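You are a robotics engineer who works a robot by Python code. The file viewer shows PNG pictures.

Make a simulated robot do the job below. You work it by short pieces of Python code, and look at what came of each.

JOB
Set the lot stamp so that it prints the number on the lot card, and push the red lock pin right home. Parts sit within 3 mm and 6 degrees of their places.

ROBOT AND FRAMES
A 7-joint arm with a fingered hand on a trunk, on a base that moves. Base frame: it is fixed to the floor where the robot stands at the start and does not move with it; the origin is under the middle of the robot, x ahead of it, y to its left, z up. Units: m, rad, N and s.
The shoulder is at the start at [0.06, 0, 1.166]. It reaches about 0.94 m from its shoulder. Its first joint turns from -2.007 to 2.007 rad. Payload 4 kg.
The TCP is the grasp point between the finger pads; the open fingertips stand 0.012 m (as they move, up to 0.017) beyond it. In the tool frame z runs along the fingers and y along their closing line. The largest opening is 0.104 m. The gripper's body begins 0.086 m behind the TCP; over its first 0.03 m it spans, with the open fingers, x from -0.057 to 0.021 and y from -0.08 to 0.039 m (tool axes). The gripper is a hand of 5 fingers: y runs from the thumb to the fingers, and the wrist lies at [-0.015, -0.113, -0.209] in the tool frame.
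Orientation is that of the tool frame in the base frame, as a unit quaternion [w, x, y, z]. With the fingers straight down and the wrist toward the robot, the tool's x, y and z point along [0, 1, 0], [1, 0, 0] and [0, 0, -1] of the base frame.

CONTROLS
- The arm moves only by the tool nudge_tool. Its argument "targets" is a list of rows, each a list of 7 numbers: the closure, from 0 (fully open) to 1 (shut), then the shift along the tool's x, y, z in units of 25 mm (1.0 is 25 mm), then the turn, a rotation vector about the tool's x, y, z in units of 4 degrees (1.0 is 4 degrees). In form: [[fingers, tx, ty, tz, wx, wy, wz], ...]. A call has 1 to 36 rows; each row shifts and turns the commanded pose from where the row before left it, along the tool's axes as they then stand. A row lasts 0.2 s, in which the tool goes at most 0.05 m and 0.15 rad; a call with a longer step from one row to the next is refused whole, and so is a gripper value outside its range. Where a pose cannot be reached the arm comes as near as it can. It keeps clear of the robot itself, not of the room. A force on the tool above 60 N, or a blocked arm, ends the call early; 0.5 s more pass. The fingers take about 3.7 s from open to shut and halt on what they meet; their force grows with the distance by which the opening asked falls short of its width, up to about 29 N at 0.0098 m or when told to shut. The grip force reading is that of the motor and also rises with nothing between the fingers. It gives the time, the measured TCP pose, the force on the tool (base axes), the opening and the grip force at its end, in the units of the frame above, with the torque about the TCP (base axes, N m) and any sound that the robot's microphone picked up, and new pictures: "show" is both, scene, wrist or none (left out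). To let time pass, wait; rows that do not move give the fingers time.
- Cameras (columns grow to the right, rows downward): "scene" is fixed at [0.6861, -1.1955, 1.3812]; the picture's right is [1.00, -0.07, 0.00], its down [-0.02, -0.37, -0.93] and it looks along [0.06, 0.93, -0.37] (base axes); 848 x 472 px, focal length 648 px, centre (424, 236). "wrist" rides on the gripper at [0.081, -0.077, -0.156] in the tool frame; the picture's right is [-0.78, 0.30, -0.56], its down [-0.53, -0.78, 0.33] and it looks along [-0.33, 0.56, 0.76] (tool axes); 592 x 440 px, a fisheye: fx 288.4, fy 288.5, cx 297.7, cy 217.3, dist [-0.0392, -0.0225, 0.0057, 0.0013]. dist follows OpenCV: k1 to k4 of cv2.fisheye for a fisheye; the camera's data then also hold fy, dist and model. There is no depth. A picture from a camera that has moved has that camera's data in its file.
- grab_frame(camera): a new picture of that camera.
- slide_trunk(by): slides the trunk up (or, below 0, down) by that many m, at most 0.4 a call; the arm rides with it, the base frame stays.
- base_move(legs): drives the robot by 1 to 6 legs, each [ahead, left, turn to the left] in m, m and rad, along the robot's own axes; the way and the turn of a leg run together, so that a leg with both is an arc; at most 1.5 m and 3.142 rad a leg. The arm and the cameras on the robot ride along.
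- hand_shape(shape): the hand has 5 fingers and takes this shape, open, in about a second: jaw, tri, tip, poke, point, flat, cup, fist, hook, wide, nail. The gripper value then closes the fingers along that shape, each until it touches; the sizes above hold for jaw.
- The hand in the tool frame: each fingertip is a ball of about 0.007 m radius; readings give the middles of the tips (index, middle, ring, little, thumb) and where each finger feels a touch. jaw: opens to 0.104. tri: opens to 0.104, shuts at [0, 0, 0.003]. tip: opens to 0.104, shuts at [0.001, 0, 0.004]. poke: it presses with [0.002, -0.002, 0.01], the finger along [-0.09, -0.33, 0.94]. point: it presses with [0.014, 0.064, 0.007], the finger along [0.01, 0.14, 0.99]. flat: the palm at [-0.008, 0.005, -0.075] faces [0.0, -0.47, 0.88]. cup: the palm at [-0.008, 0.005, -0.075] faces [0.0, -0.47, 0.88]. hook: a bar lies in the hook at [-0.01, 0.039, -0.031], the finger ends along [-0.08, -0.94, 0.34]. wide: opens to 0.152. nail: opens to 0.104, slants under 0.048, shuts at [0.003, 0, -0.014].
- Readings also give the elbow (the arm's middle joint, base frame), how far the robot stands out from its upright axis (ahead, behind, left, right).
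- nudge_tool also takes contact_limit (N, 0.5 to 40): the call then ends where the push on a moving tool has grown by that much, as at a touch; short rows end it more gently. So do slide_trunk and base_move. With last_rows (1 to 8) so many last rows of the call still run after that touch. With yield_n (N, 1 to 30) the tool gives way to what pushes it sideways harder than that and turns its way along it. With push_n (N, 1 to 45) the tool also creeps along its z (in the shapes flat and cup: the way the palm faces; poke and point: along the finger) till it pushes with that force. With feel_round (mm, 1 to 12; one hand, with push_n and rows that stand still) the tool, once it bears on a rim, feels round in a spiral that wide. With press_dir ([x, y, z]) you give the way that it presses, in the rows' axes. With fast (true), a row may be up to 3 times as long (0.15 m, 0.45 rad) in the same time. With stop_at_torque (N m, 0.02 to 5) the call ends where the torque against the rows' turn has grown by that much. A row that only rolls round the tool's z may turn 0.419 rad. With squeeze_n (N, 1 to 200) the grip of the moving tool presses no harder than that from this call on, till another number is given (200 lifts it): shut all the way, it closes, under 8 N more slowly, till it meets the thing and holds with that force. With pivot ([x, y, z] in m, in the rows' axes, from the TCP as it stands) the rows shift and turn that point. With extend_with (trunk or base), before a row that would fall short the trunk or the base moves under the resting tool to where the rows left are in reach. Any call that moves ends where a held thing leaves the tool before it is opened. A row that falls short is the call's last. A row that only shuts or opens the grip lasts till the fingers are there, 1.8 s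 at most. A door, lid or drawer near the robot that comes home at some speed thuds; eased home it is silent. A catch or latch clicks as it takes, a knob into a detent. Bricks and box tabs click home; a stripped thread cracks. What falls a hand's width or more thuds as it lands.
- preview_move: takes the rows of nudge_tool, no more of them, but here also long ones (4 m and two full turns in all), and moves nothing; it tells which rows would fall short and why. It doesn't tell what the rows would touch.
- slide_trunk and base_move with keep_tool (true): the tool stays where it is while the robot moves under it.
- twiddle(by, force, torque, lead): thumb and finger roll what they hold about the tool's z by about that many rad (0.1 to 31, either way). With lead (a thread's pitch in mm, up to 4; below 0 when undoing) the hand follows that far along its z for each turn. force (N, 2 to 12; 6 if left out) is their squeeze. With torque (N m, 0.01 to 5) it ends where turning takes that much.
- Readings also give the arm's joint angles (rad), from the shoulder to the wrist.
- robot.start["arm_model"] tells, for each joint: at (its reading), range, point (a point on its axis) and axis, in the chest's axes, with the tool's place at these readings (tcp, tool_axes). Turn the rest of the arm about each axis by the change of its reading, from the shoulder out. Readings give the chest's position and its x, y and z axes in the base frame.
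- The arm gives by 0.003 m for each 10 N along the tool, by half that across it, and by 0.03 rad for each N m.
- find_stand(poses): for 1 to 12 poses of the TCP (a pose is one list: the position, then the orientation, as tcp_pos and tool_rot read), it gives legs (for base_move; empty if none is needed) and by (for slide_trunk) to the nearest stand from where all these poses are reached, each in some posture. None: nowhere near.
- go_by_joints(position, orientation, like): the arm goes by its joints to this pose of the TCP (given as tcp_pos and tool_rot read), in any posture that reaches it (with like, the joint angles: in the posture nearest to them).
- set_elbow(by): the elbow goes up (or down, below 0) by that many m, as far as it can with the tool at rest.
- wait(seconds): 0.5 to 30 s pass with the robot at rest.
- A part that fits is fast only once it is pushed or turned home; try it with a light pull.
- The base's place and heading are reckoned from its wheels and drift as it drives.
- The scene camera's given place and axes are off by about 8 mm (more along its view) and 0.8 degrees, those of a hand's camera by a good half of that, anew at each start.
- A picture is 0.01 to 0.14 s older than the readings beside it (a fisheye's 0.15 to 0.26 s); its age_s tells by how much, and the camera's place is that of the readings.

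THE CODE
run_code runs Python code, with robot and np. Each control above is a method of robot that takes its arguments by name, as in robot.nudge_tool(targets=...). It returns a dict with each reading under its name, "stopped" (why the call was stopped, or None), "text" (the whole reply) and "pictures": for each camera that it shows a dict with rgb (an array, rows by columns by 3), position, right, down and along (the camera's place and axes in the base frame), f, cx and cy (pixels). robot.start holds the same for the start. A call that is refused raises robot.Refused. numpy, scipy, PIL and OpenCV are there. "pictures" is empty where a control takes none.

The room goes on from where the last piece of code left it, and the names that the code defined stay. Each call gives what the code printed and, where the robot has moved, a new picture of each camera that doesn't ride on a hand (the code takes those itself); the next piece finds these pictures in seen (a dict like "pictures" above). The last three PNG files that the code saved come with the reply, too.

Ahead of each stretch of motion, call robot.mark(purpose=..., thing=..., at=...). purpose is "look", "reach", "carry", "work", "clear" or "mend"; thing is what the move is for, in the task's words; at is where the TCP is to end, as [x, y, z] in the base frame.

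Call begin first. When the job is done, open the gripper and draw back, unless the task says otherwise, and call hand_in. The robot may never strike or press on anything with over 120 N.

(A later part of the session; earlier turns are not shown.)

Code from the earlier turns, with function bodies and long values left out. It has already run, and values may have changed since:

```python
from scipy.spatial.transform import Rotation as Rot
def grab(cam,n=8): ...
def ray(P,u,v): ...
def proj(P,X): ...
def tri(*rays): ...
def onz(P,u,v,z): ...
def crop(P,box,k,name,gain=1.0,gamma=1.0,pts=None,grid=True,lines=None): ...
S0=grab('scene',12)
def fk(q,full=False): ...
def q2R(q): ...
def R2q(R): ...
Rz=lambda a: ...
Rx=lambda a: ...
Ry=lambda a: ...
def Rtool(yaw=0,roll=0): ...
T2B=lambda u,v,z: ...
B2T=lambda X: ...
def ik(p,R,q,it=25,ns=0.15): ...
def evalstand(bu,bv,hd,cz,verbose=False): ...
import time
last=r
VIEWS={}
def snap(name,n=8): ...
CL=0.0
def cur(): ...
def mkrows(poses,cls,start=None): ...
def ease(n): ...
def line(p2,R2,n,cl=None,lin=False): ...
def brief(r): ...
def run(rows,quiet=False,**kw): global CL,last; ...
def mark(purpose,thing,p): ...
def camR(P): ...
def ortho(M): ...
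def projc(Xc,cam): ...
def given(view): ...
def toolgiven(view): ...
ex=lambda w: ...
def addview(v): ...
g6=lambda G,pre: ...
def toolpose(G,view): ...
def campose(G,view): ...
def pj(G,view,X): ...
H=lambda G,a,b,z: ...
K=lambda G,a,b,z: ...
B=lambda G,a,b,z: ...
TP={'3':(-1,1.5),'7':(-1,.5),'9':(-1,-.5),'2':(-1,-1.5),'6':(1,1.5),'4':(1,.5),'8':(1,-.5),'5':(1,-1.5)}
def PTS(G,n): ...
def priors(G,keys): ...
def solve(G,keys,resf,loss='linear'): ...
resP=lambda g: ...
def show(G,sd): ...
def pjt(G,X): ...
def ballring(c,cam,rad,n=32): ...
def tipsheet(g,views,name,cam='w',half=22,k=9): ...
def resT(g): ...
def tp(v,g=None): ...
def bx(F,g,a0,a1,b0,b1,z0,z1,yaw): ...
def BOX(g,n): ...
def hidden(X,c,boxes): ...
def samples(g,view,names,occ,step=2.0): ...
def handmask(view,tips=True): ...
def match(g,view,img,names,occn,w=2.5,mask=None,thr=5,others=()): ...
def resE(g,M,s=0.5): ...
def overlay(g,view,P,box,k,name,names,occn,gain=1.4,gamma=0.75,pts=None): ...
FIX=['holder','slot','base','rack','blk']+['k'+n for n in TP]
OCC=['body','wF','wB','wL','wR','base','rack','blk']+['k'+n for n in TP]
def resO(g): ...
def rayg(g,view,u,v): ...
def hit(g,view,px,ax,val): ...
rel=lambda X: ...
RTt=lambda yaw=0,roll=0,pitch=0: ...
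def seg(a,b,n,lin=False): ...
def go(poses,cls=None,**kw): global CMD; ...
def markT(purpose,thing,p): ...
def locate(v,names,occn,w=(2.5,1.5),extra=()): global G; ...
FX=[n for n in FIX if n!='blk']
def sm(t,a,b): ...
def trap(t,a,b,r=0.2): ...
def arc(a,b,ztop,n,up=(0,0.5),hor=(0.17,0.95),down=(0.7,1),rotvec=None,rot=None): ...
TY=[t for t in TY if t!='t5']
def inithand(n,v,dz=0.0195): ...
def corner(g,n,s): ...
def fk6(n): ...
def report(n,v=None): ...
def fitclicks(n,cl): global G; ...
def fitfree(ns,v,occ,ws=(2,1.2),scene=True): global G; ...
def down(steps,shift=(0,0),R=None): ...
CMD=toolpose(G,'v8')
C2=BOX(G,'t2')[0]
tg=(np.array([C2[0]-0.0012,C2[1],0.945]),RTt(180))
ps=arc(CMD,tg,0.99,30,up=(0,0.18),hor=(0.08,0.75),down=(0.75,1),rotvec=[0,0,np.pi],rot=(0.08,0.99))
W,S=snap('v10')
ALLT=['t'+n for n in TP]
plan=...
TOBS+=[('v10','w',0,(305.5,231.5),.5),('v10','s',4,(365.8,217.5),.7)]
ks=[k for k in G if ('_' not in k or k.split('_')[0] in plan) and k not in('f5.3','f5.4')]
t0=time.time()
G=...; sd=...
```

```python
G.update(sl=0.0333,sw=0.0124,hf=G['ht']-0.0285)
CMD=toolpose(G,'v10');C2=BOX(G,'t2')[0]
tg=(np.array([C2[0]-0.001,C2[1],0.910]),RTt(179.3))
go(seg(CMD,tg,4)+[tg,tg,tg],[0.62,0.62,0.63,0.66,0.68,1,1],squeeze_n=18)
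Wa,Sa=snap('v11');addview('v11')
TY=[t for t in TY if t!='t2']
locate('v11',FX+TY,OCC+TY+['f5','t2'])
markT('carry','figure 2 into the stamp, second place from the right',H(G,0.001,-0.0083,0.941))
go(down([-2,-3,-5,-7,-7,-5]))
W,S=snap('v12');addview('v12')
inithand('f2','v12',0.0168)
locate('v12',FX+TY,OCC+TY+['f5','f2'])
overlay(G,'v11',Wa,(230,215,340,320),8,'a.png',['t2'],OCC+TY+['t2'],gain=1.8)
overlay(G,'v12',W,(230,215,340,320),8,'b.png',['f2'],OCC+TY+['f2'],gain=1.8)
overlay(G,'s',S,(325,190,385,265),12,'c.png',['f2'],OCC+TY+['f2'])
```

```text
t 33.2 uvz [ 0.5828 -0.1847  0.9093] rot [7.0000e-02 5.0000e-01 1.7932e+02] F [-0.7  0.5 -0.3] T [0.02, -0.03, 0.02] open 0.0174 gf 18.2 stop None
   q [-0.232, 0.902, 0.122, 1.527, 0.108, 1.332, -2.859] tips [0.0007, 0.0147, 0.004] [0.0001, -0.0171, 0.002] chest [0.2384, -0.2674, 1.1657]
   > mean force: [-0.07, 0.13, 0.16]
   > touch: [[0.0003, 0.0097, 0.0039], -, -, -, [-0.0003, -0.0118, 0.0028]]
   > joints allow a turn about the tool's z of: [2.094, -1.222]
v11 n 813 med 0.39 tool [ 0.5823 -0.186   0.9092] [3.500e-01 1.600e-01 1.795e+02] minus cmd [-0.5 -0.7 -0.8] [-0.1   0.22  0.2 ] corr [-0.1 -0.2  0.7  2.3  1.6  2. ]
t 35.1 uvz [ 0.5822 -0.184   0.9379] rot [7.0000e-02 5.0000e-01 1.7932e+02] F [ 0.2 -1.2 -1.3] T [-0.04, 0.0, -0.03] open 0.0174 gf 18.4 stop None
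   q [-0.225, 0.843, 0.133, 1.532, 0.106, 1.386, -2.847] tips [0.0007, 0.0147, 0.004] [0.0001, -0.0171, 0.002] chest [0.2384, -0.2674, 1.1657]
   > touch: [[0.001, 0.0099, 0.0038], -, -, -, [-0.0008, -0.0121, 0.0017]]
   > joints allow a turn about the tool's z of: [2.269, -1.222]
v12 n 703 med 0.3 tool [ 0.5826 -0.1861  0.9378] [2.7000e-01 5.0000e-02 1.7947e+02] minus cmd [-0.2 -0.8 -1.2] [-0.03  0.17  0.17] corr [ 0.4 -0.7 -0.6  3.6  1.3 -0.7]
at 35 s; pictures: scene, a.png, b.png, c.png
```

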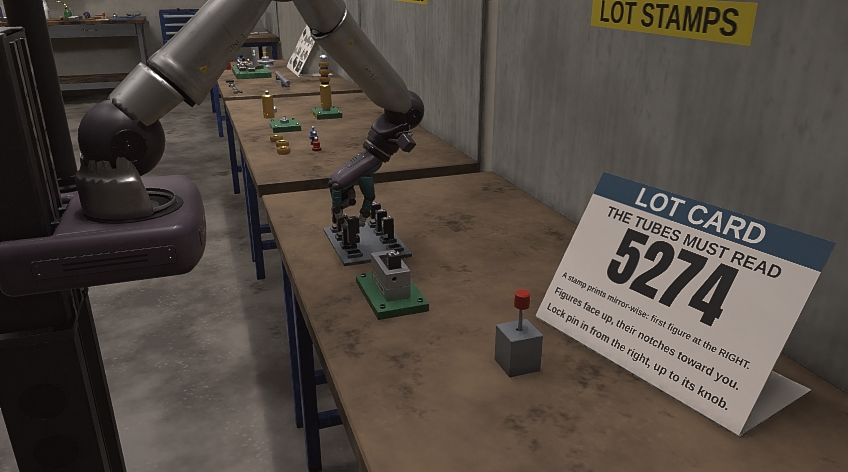

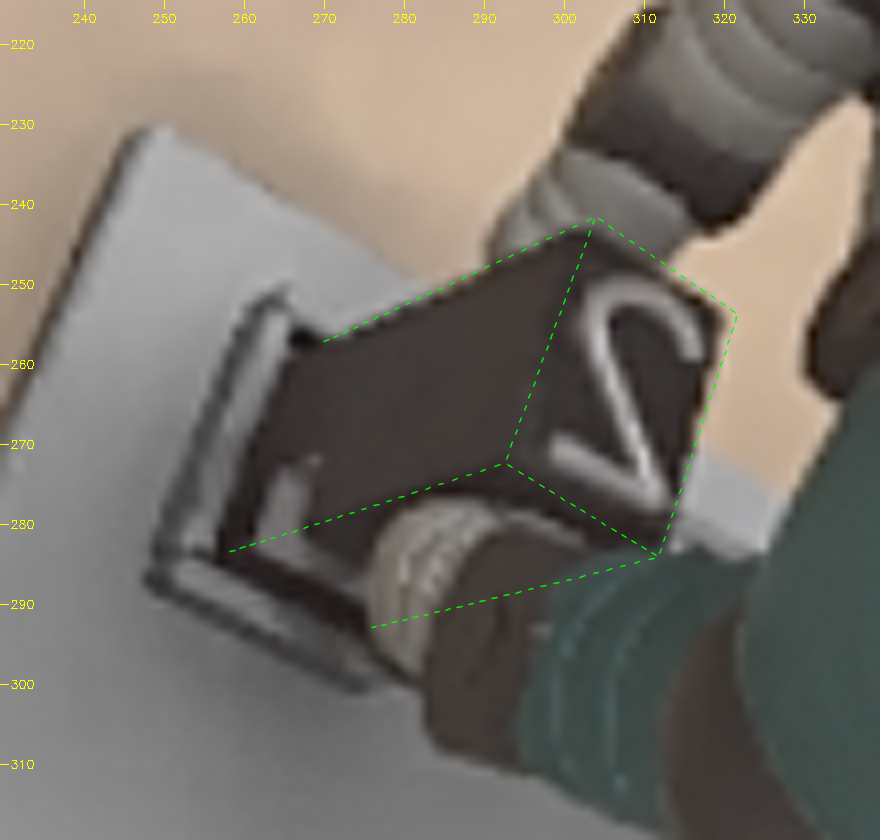

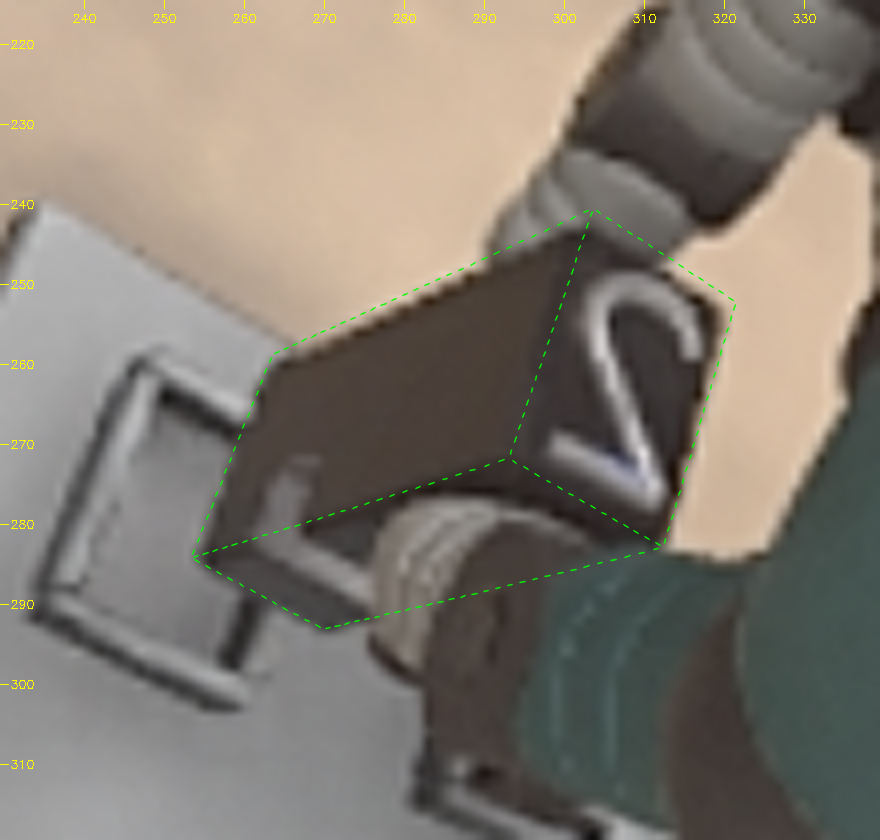

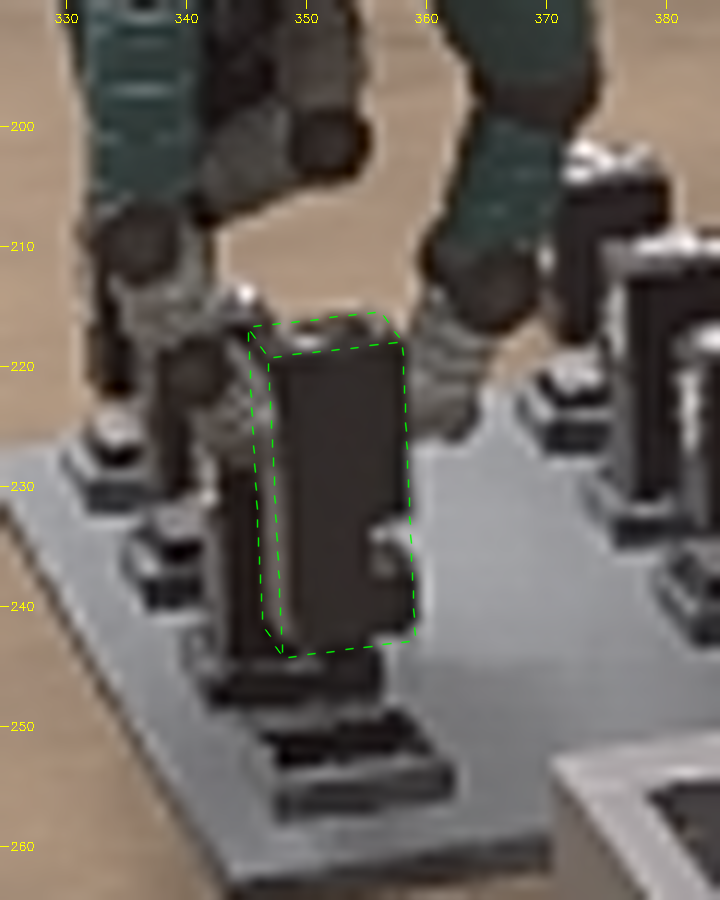

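```python
tg=(H(G,0.0015,-0.004,0.976),RTt(0.15))
ps=arc(CMD,tg,1.008,35,up=(0,0.25),hor=(0.08,0.86),down=(0.82,1),rotvec=[0,0,-np.radians(179.15)],rot=(0.0,0.86))
rows=mkrows(ps,[1]*len(ps),CMD);print(np.abs(np.array(rows)).max(0).round(2));pv=robot.preview_move(targets=rows)['text'];print(pv)
assert 'every row is in reach' in pv
go(ps)
W,S=snap('v13');addview('v13')
inithand('f2','v13',0.0168)
locate('v13',FX+TY,OCC+TY+['f5','f2'])
inithand('f2','v13',0.0168);G['f2.0']-=0.001
fitfree(['f2'],'v13',OCC+['f5','f2'])
overlay(G,'v13',W,(230,225,330,320),10,'a.png',['f5','f2','holder','slot','base'],OCC+TY+['f5','f2'],gain=1.8)
overlay(G,'s',S,(370,220,420,285),15,'b.png',['f5','f2','holder','slot','base'],OCC+TY+['f5','f2'])
```

```text
[1.   0.28 0.4  0.47 0.   0.   1.86]
every row is in reach
fingertips at the last pose, as now bent (base frame): [[0.698, -0.184, 0.972], [0.685, -0.198, 1.035], [0.688, -0.214, 1.042], [0.691, -0.226, 1.047], [0.669, -0.193, 0.974]]
t 42.6 uvz [ 0.6085 -0.3673  0.9751] rot [0.2  0.3  0.24] F [-0.2  0.4 -1.4] T [0.03, -0.02, -0.01] open 0.0174 gf 17.4 stop None
   q [-0.072, 0.368, -0.297, 2.299, 2.168, 0.264, -2.293] tips [0.0007, 0.0147, 0.004] [0.0011, -0.0168, 0.0016] chest [0.2369, -0.2687, 1.1662]
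   > touch: [[0.0009, 0.0108, 0.0033], -, -, -, [0.0015, -0.0123, 0.0022]]
   > joints allow a turn about the tool's z of: [6.109, -3.84]
v13 n 597 med 0.26 tool [ 0.6084 -0.3661  0.9753] [0.   0.33 0.08] minus cmd [ 0.2  0.6 -0.7] [ 0.    0.33 -0.07] corr [ 1.1  0.5  0.1 -2.6  0.2 -2.4]
n 62 med 0.16 {'f2.0': 0.2, 'f2.1': 0.1, 'f2.2': 0.3, 'f2.3': 4.8, 'f2.4': 6.4, 'f2.5': 12.8}
f2 top [-0.  -3.6 58.3] bottom [-0.5 -3.4  6.1] rot deg [0.2 0.6 1.1]
   top in tool [-0.2 -1.8 -9.7] bottom in tool [-0.1 -2.  42.5]
at 43 s; pictures: scene, a.png, b.png
```

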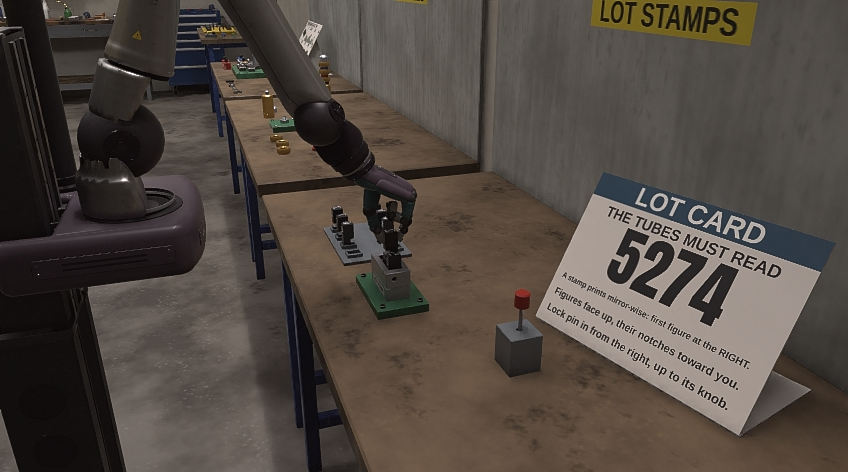

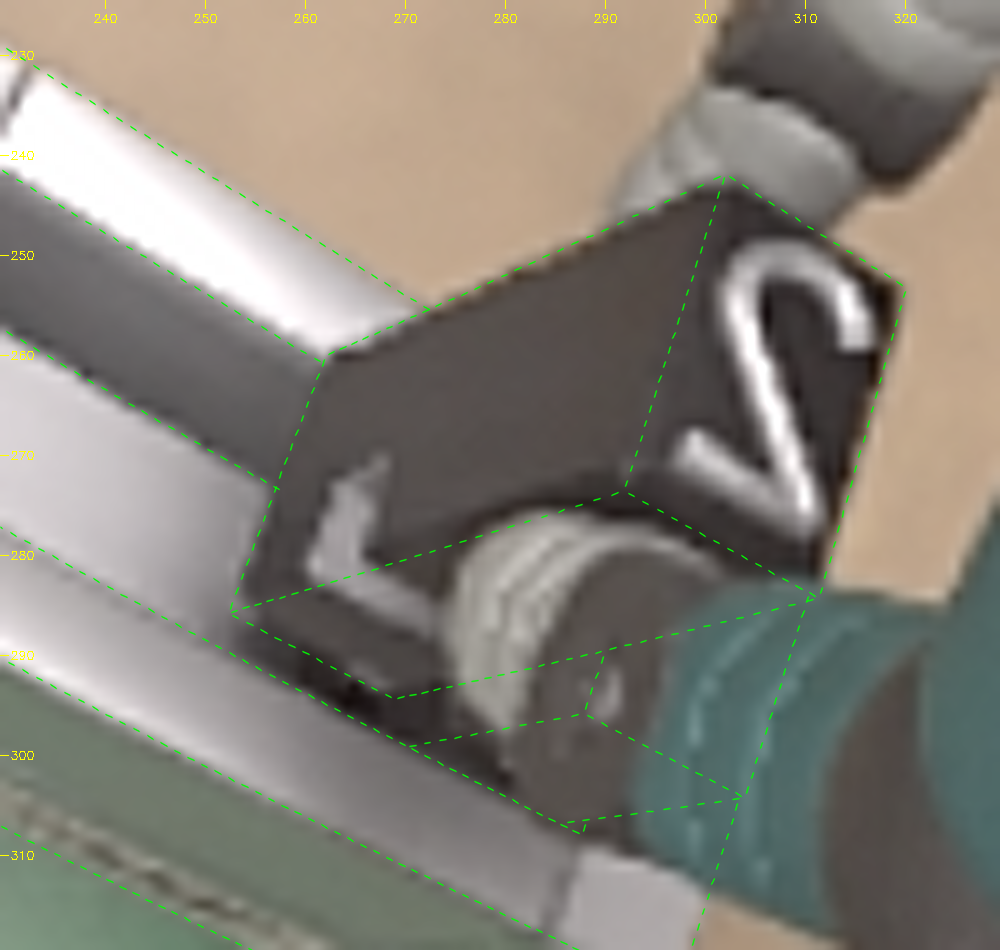

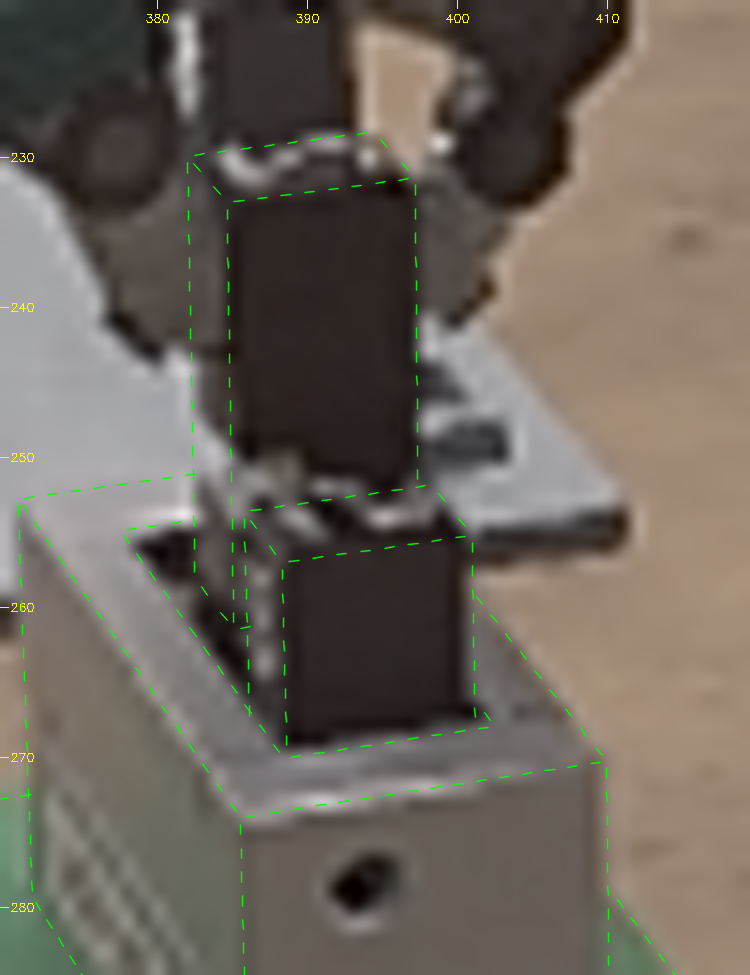

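```python
def insert(n,vt,depth_extra=0.0015,ut=0.0,lat=(0,0.5)):
    C,R,hs=BOX(G,n);b=C-R[:,2]*hs[2];t=H(G,ut,vt,G['ht']-0.0286)
    D=b[2]-t[2];print('depth',D)
    zs=[];z=0
    while z<D+depth_extra-1e-6:
        gap=b[2]-z-G['ht'];left=D-z
        st=0.001 if left<0.0025 else (0.002 if (left<0.007 or -0.002<gap) else 0.004)
        z+=st;zs.append(z)
    du=t[0]-(0.75*b[0]+0.25*C[0]);dv=t[1]-(0.5*b[1]+0.5*C[1]);print('du,dv',du,dv,len(zs))
    return [(CMD[0]+np.array([du,dv*sm(z/D,*lat),-z]),CMD[1]) for z in zs]
r=go(insert('f2',-0.0087),contact_limit=3)
W,S=snap('v14');addview('v14')
def follow(n,v0,v1):
    p0,R0=toolpose(G,v0);p1,R1=toolpose(G,v1);C,R,hs=BOX(G,n)
    for i,x in enumerate(np.r_[p1+R1@R0.T@(C-p0),Rot.from_matrix(R1@R0.T@R).as_rotvec()]): G['%s.%d'%(n,i)]=float(x)
locate('v14',FX+TY,OCC+TY+['f5','f2']);follow('f2','v13','v14')
fitfree(['f2'],'v14',OCC+['f5','f2'])
overlay(G,'v14',W,(230,225,330,320),10,'a.png',['f5','f2','holder','slot','base'],OCC+TY+['f5','f2'],gain=1.8)
overlay(G,'s',S,(370,220,420,285),15,'b.png',['f5','f2','holder','slot','base'],OCC+TY+['f5','f2'])
```

```text
depth 0.03465915736013858
du,dv 0.00047597637426999295 -0.005210196888273955 15
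t 46.2 uvz [ 0.6083 -0.3715  0.9421] rot [0.2  0.3  0.15] F [-0.2  0.4  0.4] T [0.02, -0.01, 0.0] open 0.0176 gf 17.8 stop stopped in row 15: the force on the tool changed by as much as was asked; the commanded pose now lies on the row's line, as far along as the tool got
   q [-0.147, 0.508, -0.398, 2.295, 2.33, 0.396, -2.428] tips [0.0007, 0.0147, 0.004] [0.0011, -0.0168, 0.0016] chest [0.237, -0.2686, 1.1661]
   > touch: [[0.001, 0.0102, 0.0038], -, -, -, [0.0014, -0.012, 0.0025]]
   > joints allow a turn about the tool's z of: [6.109, -3.84]
   > stopped in row 15: the force on the tool changed by as much as was asked; the commanded pose now lies on the row's line, as far along as the tool got
CMD reset
v14 n 558 med 0.25 tool [ 0.6085 -0.3711  0.9412] [-0.06  0.24 -0.05] minus cmd [ 0.2  0.3 -0.9] [-0.26 -0.05 -0.2 ] corr [ 0.6  0.4 -1.  -2.  -0.4 -3.8]
n 38 med 0.37 {'f2.0': 0.3, 'f2.1': 0.2, 'f2.2': 0.4, 'f2.3': 5.8, 'f2.4': 15.1, 'f2.5': 21.7}
f2 top [ 0.2 -8.3 23.7] bottom [ -0.7  -9.2 -28.5] rot deg [-0.9  1.   0.5]
   top in tool [ 0.  -1.6 -9.2] bottom in tool [-0.7 -2.3 43. ]
at 46 s; pictures: scene, a.png, b.png
```

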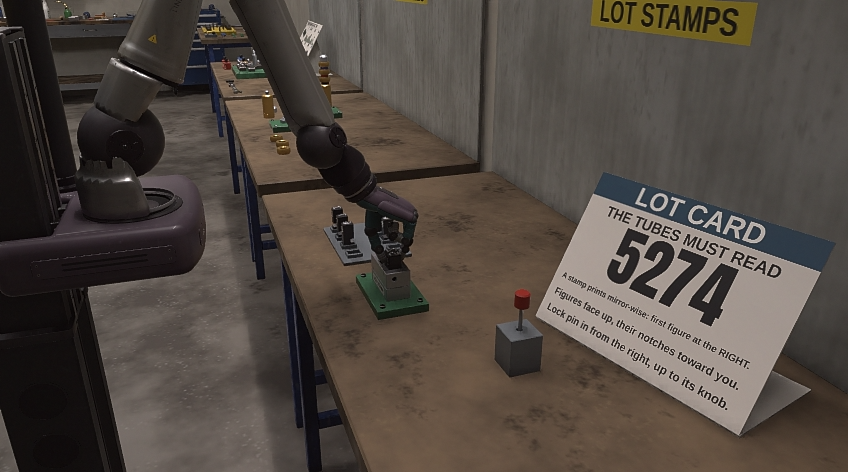

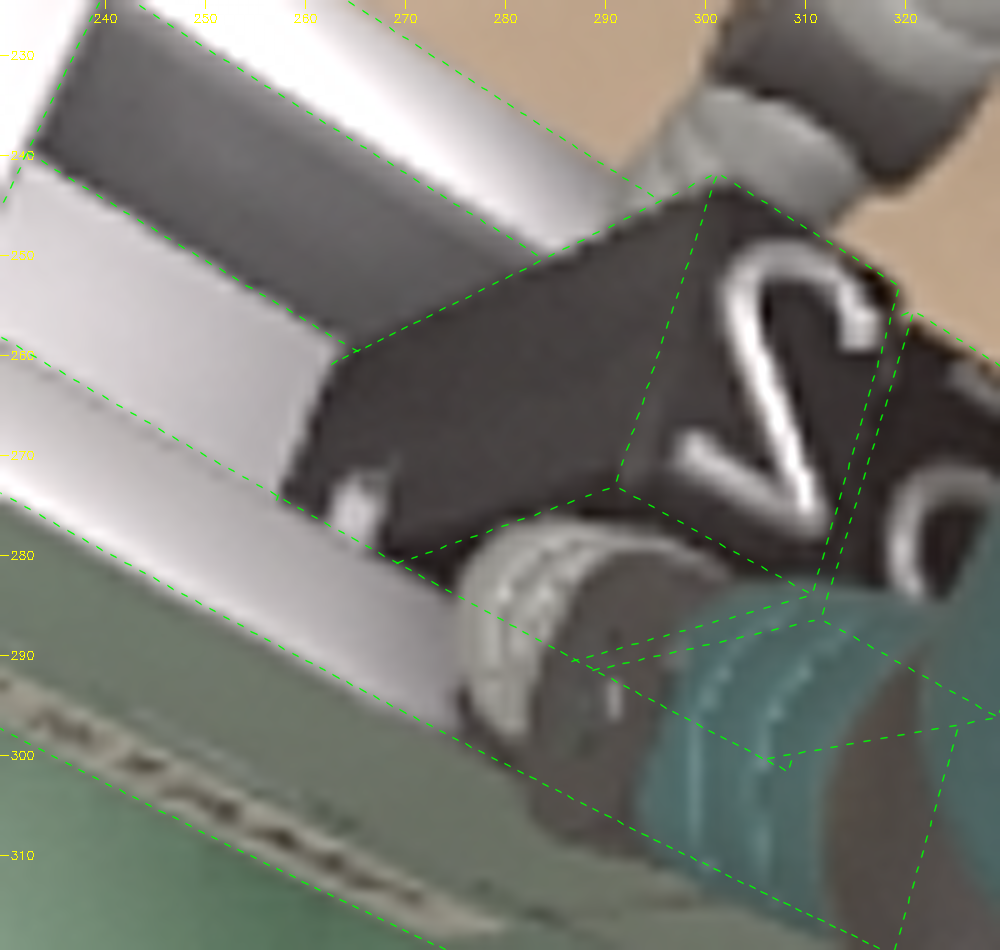

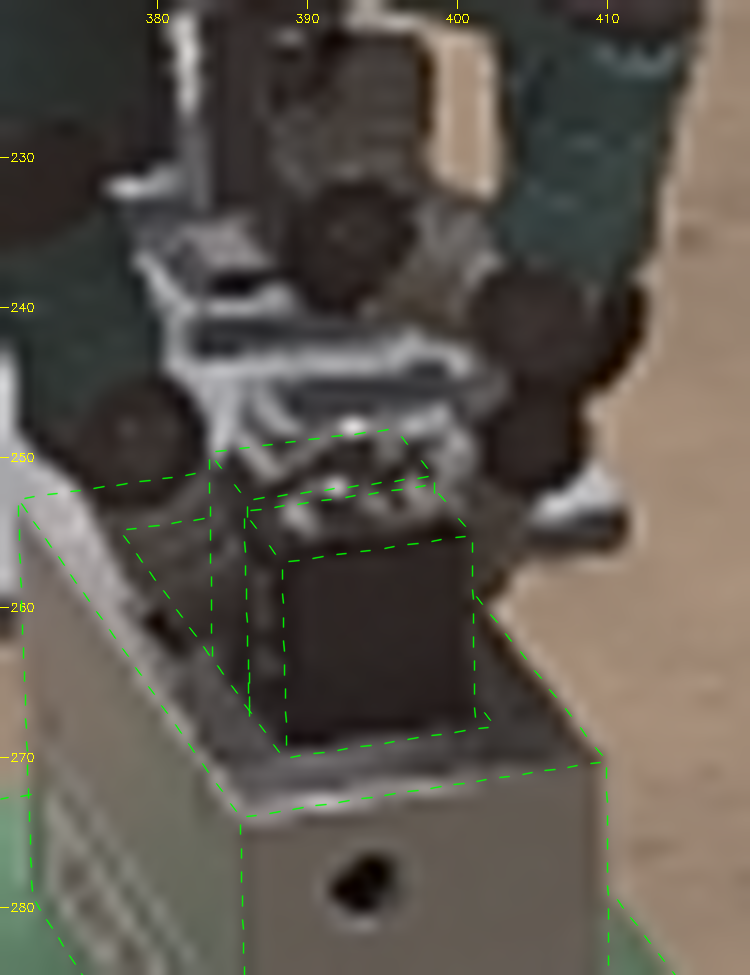

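```python
CMD=toolpose(G,'v14')
markT('clear','figure 2',CMD[0]+[0,0,0.03])
go([CMD],0.62,quiet=True)
W,S=snap('v15');addview('v15')
PL=['f5','f2']
locate('v15',FX+TY,OCC+TY+PL)
def fitplaced(ns,views,sview,w=1.5):
    global G
    for n in ns: G[n+'.3']=G[n+'.4']=0.
    ks=[n+'.%d'%i for n in ns for i in (0,1,2,5)]
    for it in range(2):
        M=[]
        for v in views: M+=match(G,v,VIEWS[v]['w']['rgb'],ns,OCC+PL,w,handmask(v),thr=6,others=[p for p in PL if p not in ns])
        if sview: M+=match(G,'s',VIEWS[sview]['s']['rgb'],ns,OCC+PL,1.2,thr=7)
        g0=dict(G)
        G,sd,r=solve(G,ks,lambda g:np.r_[resE(g,M),[(g[k]-g0[k])/(0.002 if k[-1]!='5' else 0.05) for k in ks]],loss='soft_l1')
    for n in ns: report(n)
fitplaced(['f2'],['v15'],None)
overlay(G,'v15',W,(230,215,350,320),8,'a.png',PL+['holder','slot','base'],OCC+TY+PL,gain=1.8)
C7=BOX(G,'t7')[0];print(C7)
tg=(np.array([C7[0]+0.0014,C7[1],0.938]),RTt(0.2))
markT('reach','figure 7 in the rack',tg[0]-[0,0,0.028])
ps=arc(CMD,tg,0.985,15,up=(0,0.3),hor=(0.15,0.93),down=(0.68,1))
rows=mkrows(ps,[CL]*len(ps),CMD);print(np.abs(np.array(rows)).max(0).round(2));pv=robot.preview_move(targets=rows)['text'];print(pv)
assert 'every row is in reach' in pv
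go(ps)
W,S=snap('v16');addview('v16')
locate('v16',FX+TY,OCC+TY+PL)
overlay(G,'v16',W,(180,180,380,360),6,'b.png',TY,OCC+TY+PL,gain=1.6)
overlay(G,'s',S,(370,220,420,285),15,'c.png',PL+['holder','slot','base'],OCC+TY+PL)
```

```text
v15 n 563 med 0.28 tool [ 0.6092 -0.3716  0.9407] [ 0.02  0.3  -0.01] minus cmd [ 0.7 -0.5 -0.5] [0.07 0.05 0.04] corr [ 0.4  0.2 -0.  -3.  -0.1 -3.1]
f2 top [-0.7 -8.9 24.3] bottom [ -0.7  -8.9 -27.9] rot deg [0. 0. 3.]
[ 0.58349613 -0.08944885  0.89322979]
[0.62 1.43 0.12 0.58 0.01 0.   0.01]
every row is in reach
fingertips at the last pose, as now bent (base frame): [[0.613, 0.079, 0.935], [0.585, 0.061, 0.987], [0.587, 0.045, 0.994], [0.589, 0.033, 1.001], [0.56, 0.063, 0.936]]
t 51.5 uvz [ 0.5837 -0.0904  0.9392] rot [-0.18 -0.14  0.72] F [ 0.2 -0.7 -0.7] T [0.02, 0.01, 0.03] open 0.0409 gf 0.0 stop None
   q [-1.396, 0.731, -0.801, 2.147, 2.416, 0.047, -1.562] tips [0.0003, 0.0268, 0.0042] [-0.0003, -0.0272, 0.0034] chest [0.236, -0.2685, 1.1671]
   > joints allow a turn about the tool's z of: [5.411, -4.363]
v16 n 556 med 0.36 tool [ 0.5826 -0.0914  0.939 ] [-0.05 -0.15  0.77] minus cmd [-2.3 -1.9  1. ] [-0.05 -0.15  0.57] corr [-0.  -0.2 -0.  -0.1  0.9  2. ]
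at 52 s; pictures: scene, a.png, b.png, c.png
```

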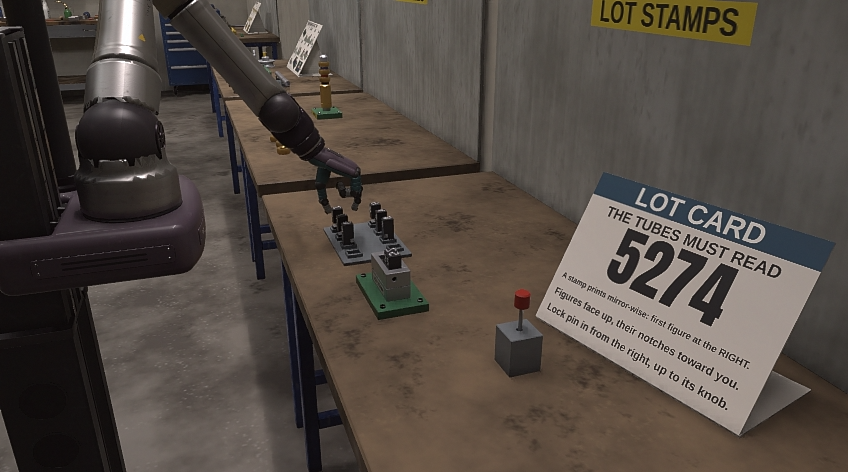

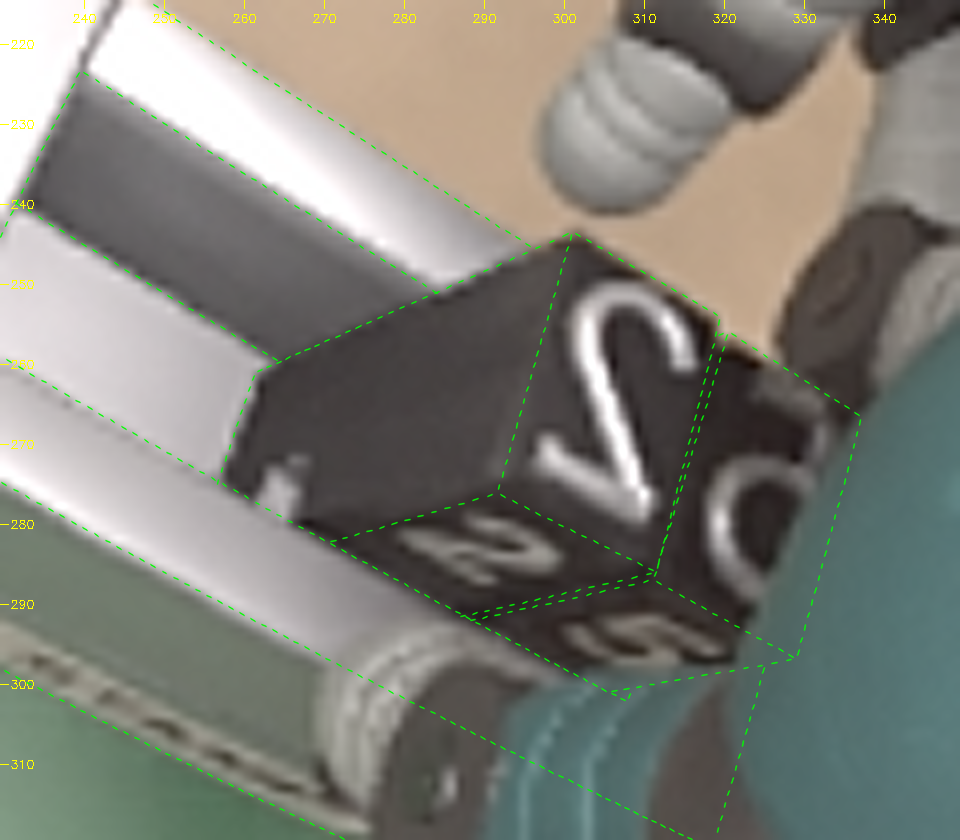

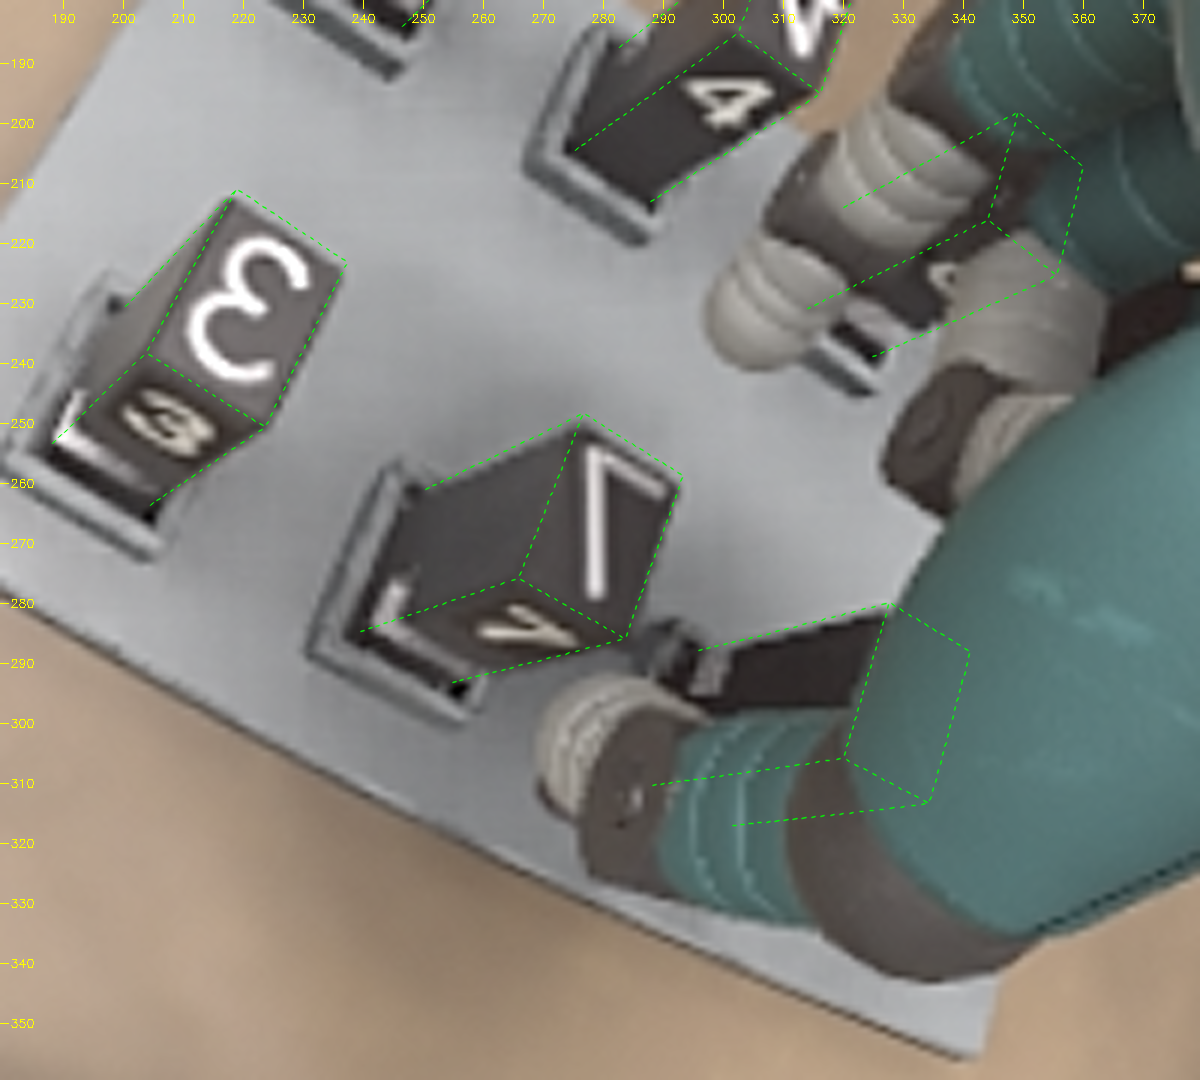

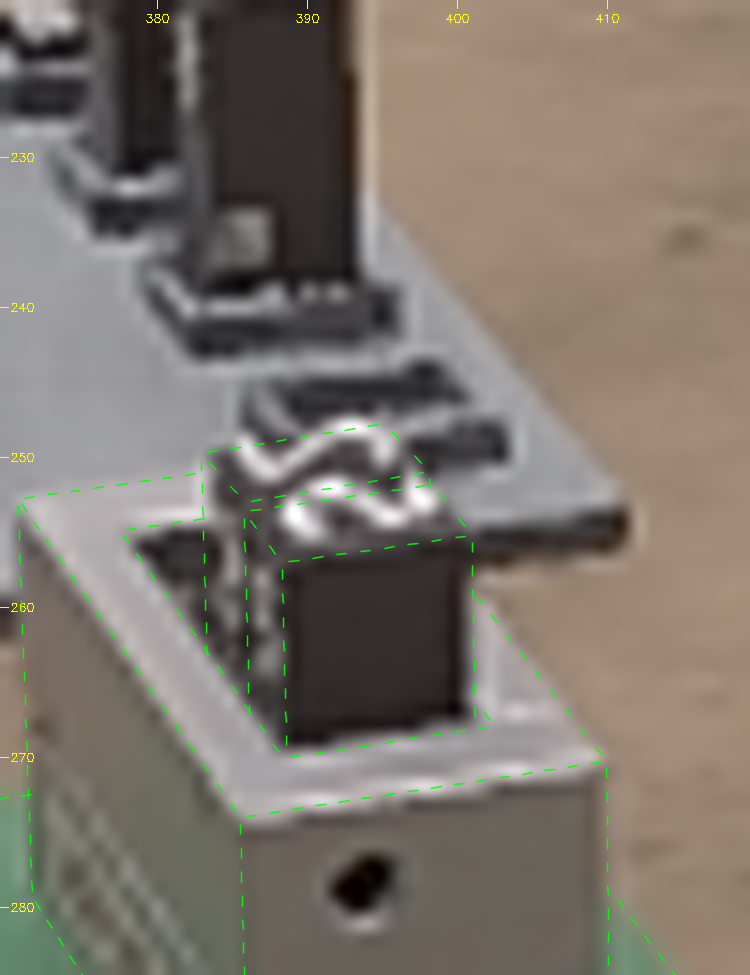

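```python
CMD=toolpose(G,'v16')
tg=(np.array([C7[0]+0.0012,C7[1],0.910]),RTt(0.3))
go(seg(CMD,tg,4)+[tg,tg,tg],[0.62,0.62,0.63,0.66,0.68,1,1],squeeze_n=18)
Wa,Sa=snap('v17');addview('v17')
TY=[t for t in TY if t!='t7']
locate('v17',FX+TY,OCC+TY+PL+['t7'])
overlay(G,'v17',Wa,(230,215,340,320),8,'a.png',['t7'],OCC+TY+['t7'],gain=1.8)
assert 0.015<last['opening']<0.021 and last['grasp_force']>12
markT('carry','figure 7 into the stamp, third place from the right',H(G,0.0015,0.008,0.941))
ps=down([-2,-3,-5,-7])
tg=(H(G,0.0,0.0105,0.977),RTt(0.4))
a=ps[-1]
n=17;ps2=arc(a,tg,1.008,n,up=(0,0.4),hor=(0.2,0.82),down=(0.74,1))
t=np.arange(1,n+1)/n;s=np.clip(t/0.4,0,1)
zz=a[0][2]+(1.008-a[0][2])*(0.8*s+1.4*s**2-1.2*s**3)+(tg[0][2]-1.008)*sm(t,0.74,1)
ps+=[(np.r_[p[:2],z],R) for (p,R),z in zip(ps2,zz)]
print(np.array([p for p,R in ps]).round(3))
rows=mkrows(ps,[CL]*len(ps),CMD);print(np.abs(np.array(rows)).max(0).round(2));pv=robot.preview_move(targets=rows)['text'];print(pv)
```

```text
t 54.7 uvz [ 0.585  -0.0886  0.9105] rot [ 0.21 -0.27  0.15] F [0.7 0.  1.1] T [-0.05, -0.05, 0.01] open 0.017 gf 17.9 stop None
   q [-1.415, 0.862, -0.817, 2.128, 2.461, 0.129, -1.511] tips [0.0013, 0.0144, 0.0045] [-0.0004, -0.0172, 0.003] chest [0.236, -0.2683, 1.1671]
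   > mean force: [-0.16, 0.16, -0.03]
   > touch: [[0.0011, 0.0107, 0.0034], -, -, -, [-0.0003, -0.0114, 0.0037]]
   > joints allow a turn about the tool's z of: [5.411, -4.363]
v17 n 552 med 0.27 tool [ 0.5856 -0.0882  0.9098] [ 0.12 -0.37  0.09] minus cmd [ 0.9  1.2 -0.2] [ 0.12 -0.37 -0.21] corr [-0.3 -0.6  0.5 -0.9 -2.6 -0.1]
[[ 0.585 -0.089  0.912]
 [ 0.585 -0.089  0.915]
 [ 0.585 -0.089  0.92 ]
 [ 0.585 -0.089  0.927]
 [ 0.585 -0.089  0.939]
 [ 0.585 -0.089  0.953]
 [ 0.585 -0.089  0.969]
 [ 0.585 -0.092  0.985]
 [ 0.586 -0.106  0.997]
 [ 0.588 -0.13   1.006]
 [ 0.591 -0.16   1.008]
 [ 0.594 -0.196  1.008]
 [ 0.597 -0.233  1.008]
 [ 0.6   -0.27   1.008]
 [ 0.603 -0.302  1.008]
 [ 0.605 -0.329  1.008]
 [ 0.606 -0.346  1.007]
 [ 0.607 -0.352  1.   ]
 [ 0.607 -0.352  0.99 ]
 [ 0.607 -0.352  0.981]
 [ 0.607 -0.352  0.977]]
[1.   1.49 0.12 0.64 0.   0.   0.  ]
every row is in reach
fingertips at the last pose, as now bent (base frame): [[0.693, -0.17, 0.972], [0.678, -0.183, 1.031], [0.68, -0.201, 1.039], [0.683, -0.211, 1.044], [0.663, -0.179, 0.973]]
at 55 s; pictures: scene, a.png
```

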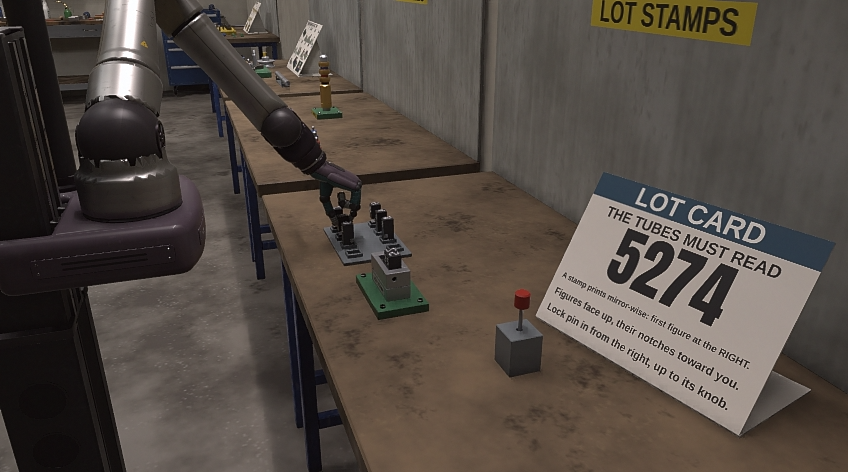

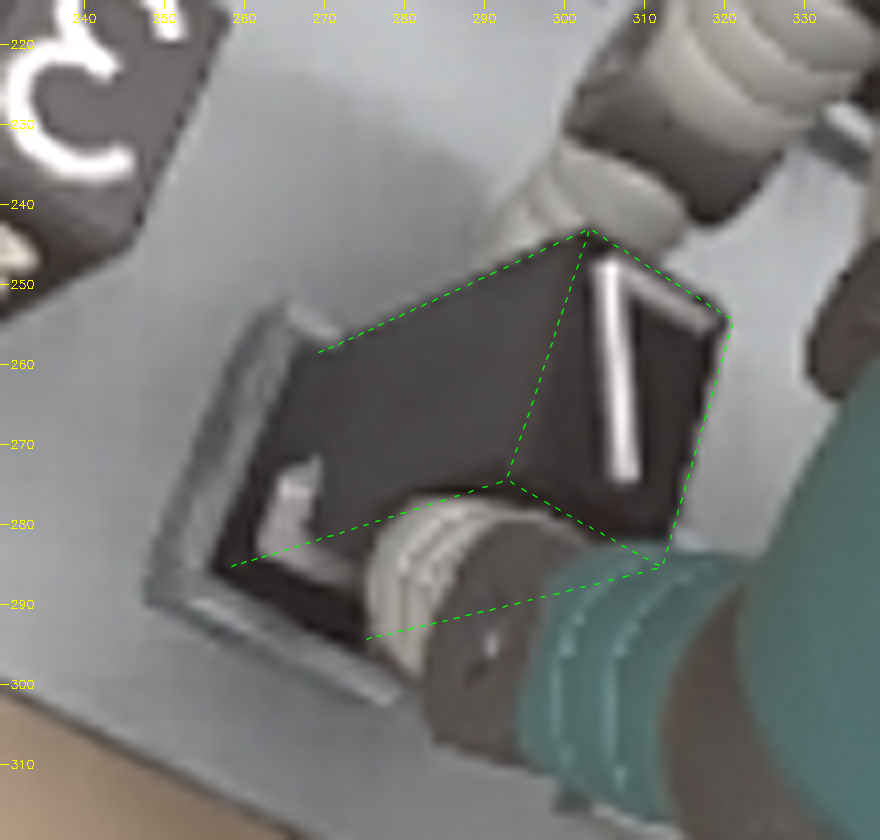

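```python
go(ps)
W,S=snap('v18');addview('v18')
inithand('f7','v18',0.0168)
locate('v18',FX+TY,OCC+TY+PL+['f7'])
inithand('f7','v18',0.0168);G['f7.0']-=0.001
fitfree(['f7'],'v18',OCC+PL+['f7'])
overlay(G,'v18',W,(230,225,330,320),10,'a.png',PL+['f7','holder','slot','base'],OCC+TY+PL+['f7'],gain=1.8)
overlay(G,'s',S,(370,215,420,280),15,'b.png',PL+['f7','holder','slot','base'],OCC+TY+PL+['f7'])
```

```text
t 59.4 uvz [ 0.6061 -0.3513  0.9759] rot [-0.02 -0.16  0.15] F [ 0.3 -0.1 -1.2] T [-0.02, 0.0, 0.0] open 0.0169 gf 17.8 stop None
   q [-0.515, 0.449, -0.733, 2.314, 2.075, 0.393, -2.065] tips [0.0013, 0.0144, 0.0045] [0.0009, -0.017, 0.0029] chest [0.2371, -0.268, 1.1662]
   > touch: [[0.0013, 0.01, 0.0041], -, -, -, [0.0008, -0.0122, 0.0026]]
   > joints allow a turn about the tool's z of: [6.109, -3.84]
v18 n 470 med 0.28 tool [ 0.607  -0.3507  0.9761] [ 0.01 -0.    0.01] minus cmd [ 0.3  1.5 -0.9] [ 0.01 -0.   -0.39] corr [-0.6  0.5  0.6 -1.8  1.5 -4.2]
n 63 med 0.21 {'f7.0': 0.2, 'f7.1': 0.2, 'f7.2': 0.3, 'f7.3': 5.1, 'f7.4': 6.9, 'f7.5': 15.8}
f7 top [-1.2 11.  58.6] bottom [-1.2 11.5  6.4] rot deg [ 0.6 -0.   2.3]
   top in tool [-1.1 -1.5 -9.3] bottom in tool [-0.5 -1.5 42.9]
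at 59 s; pictures: scene, a.png, b.png
```

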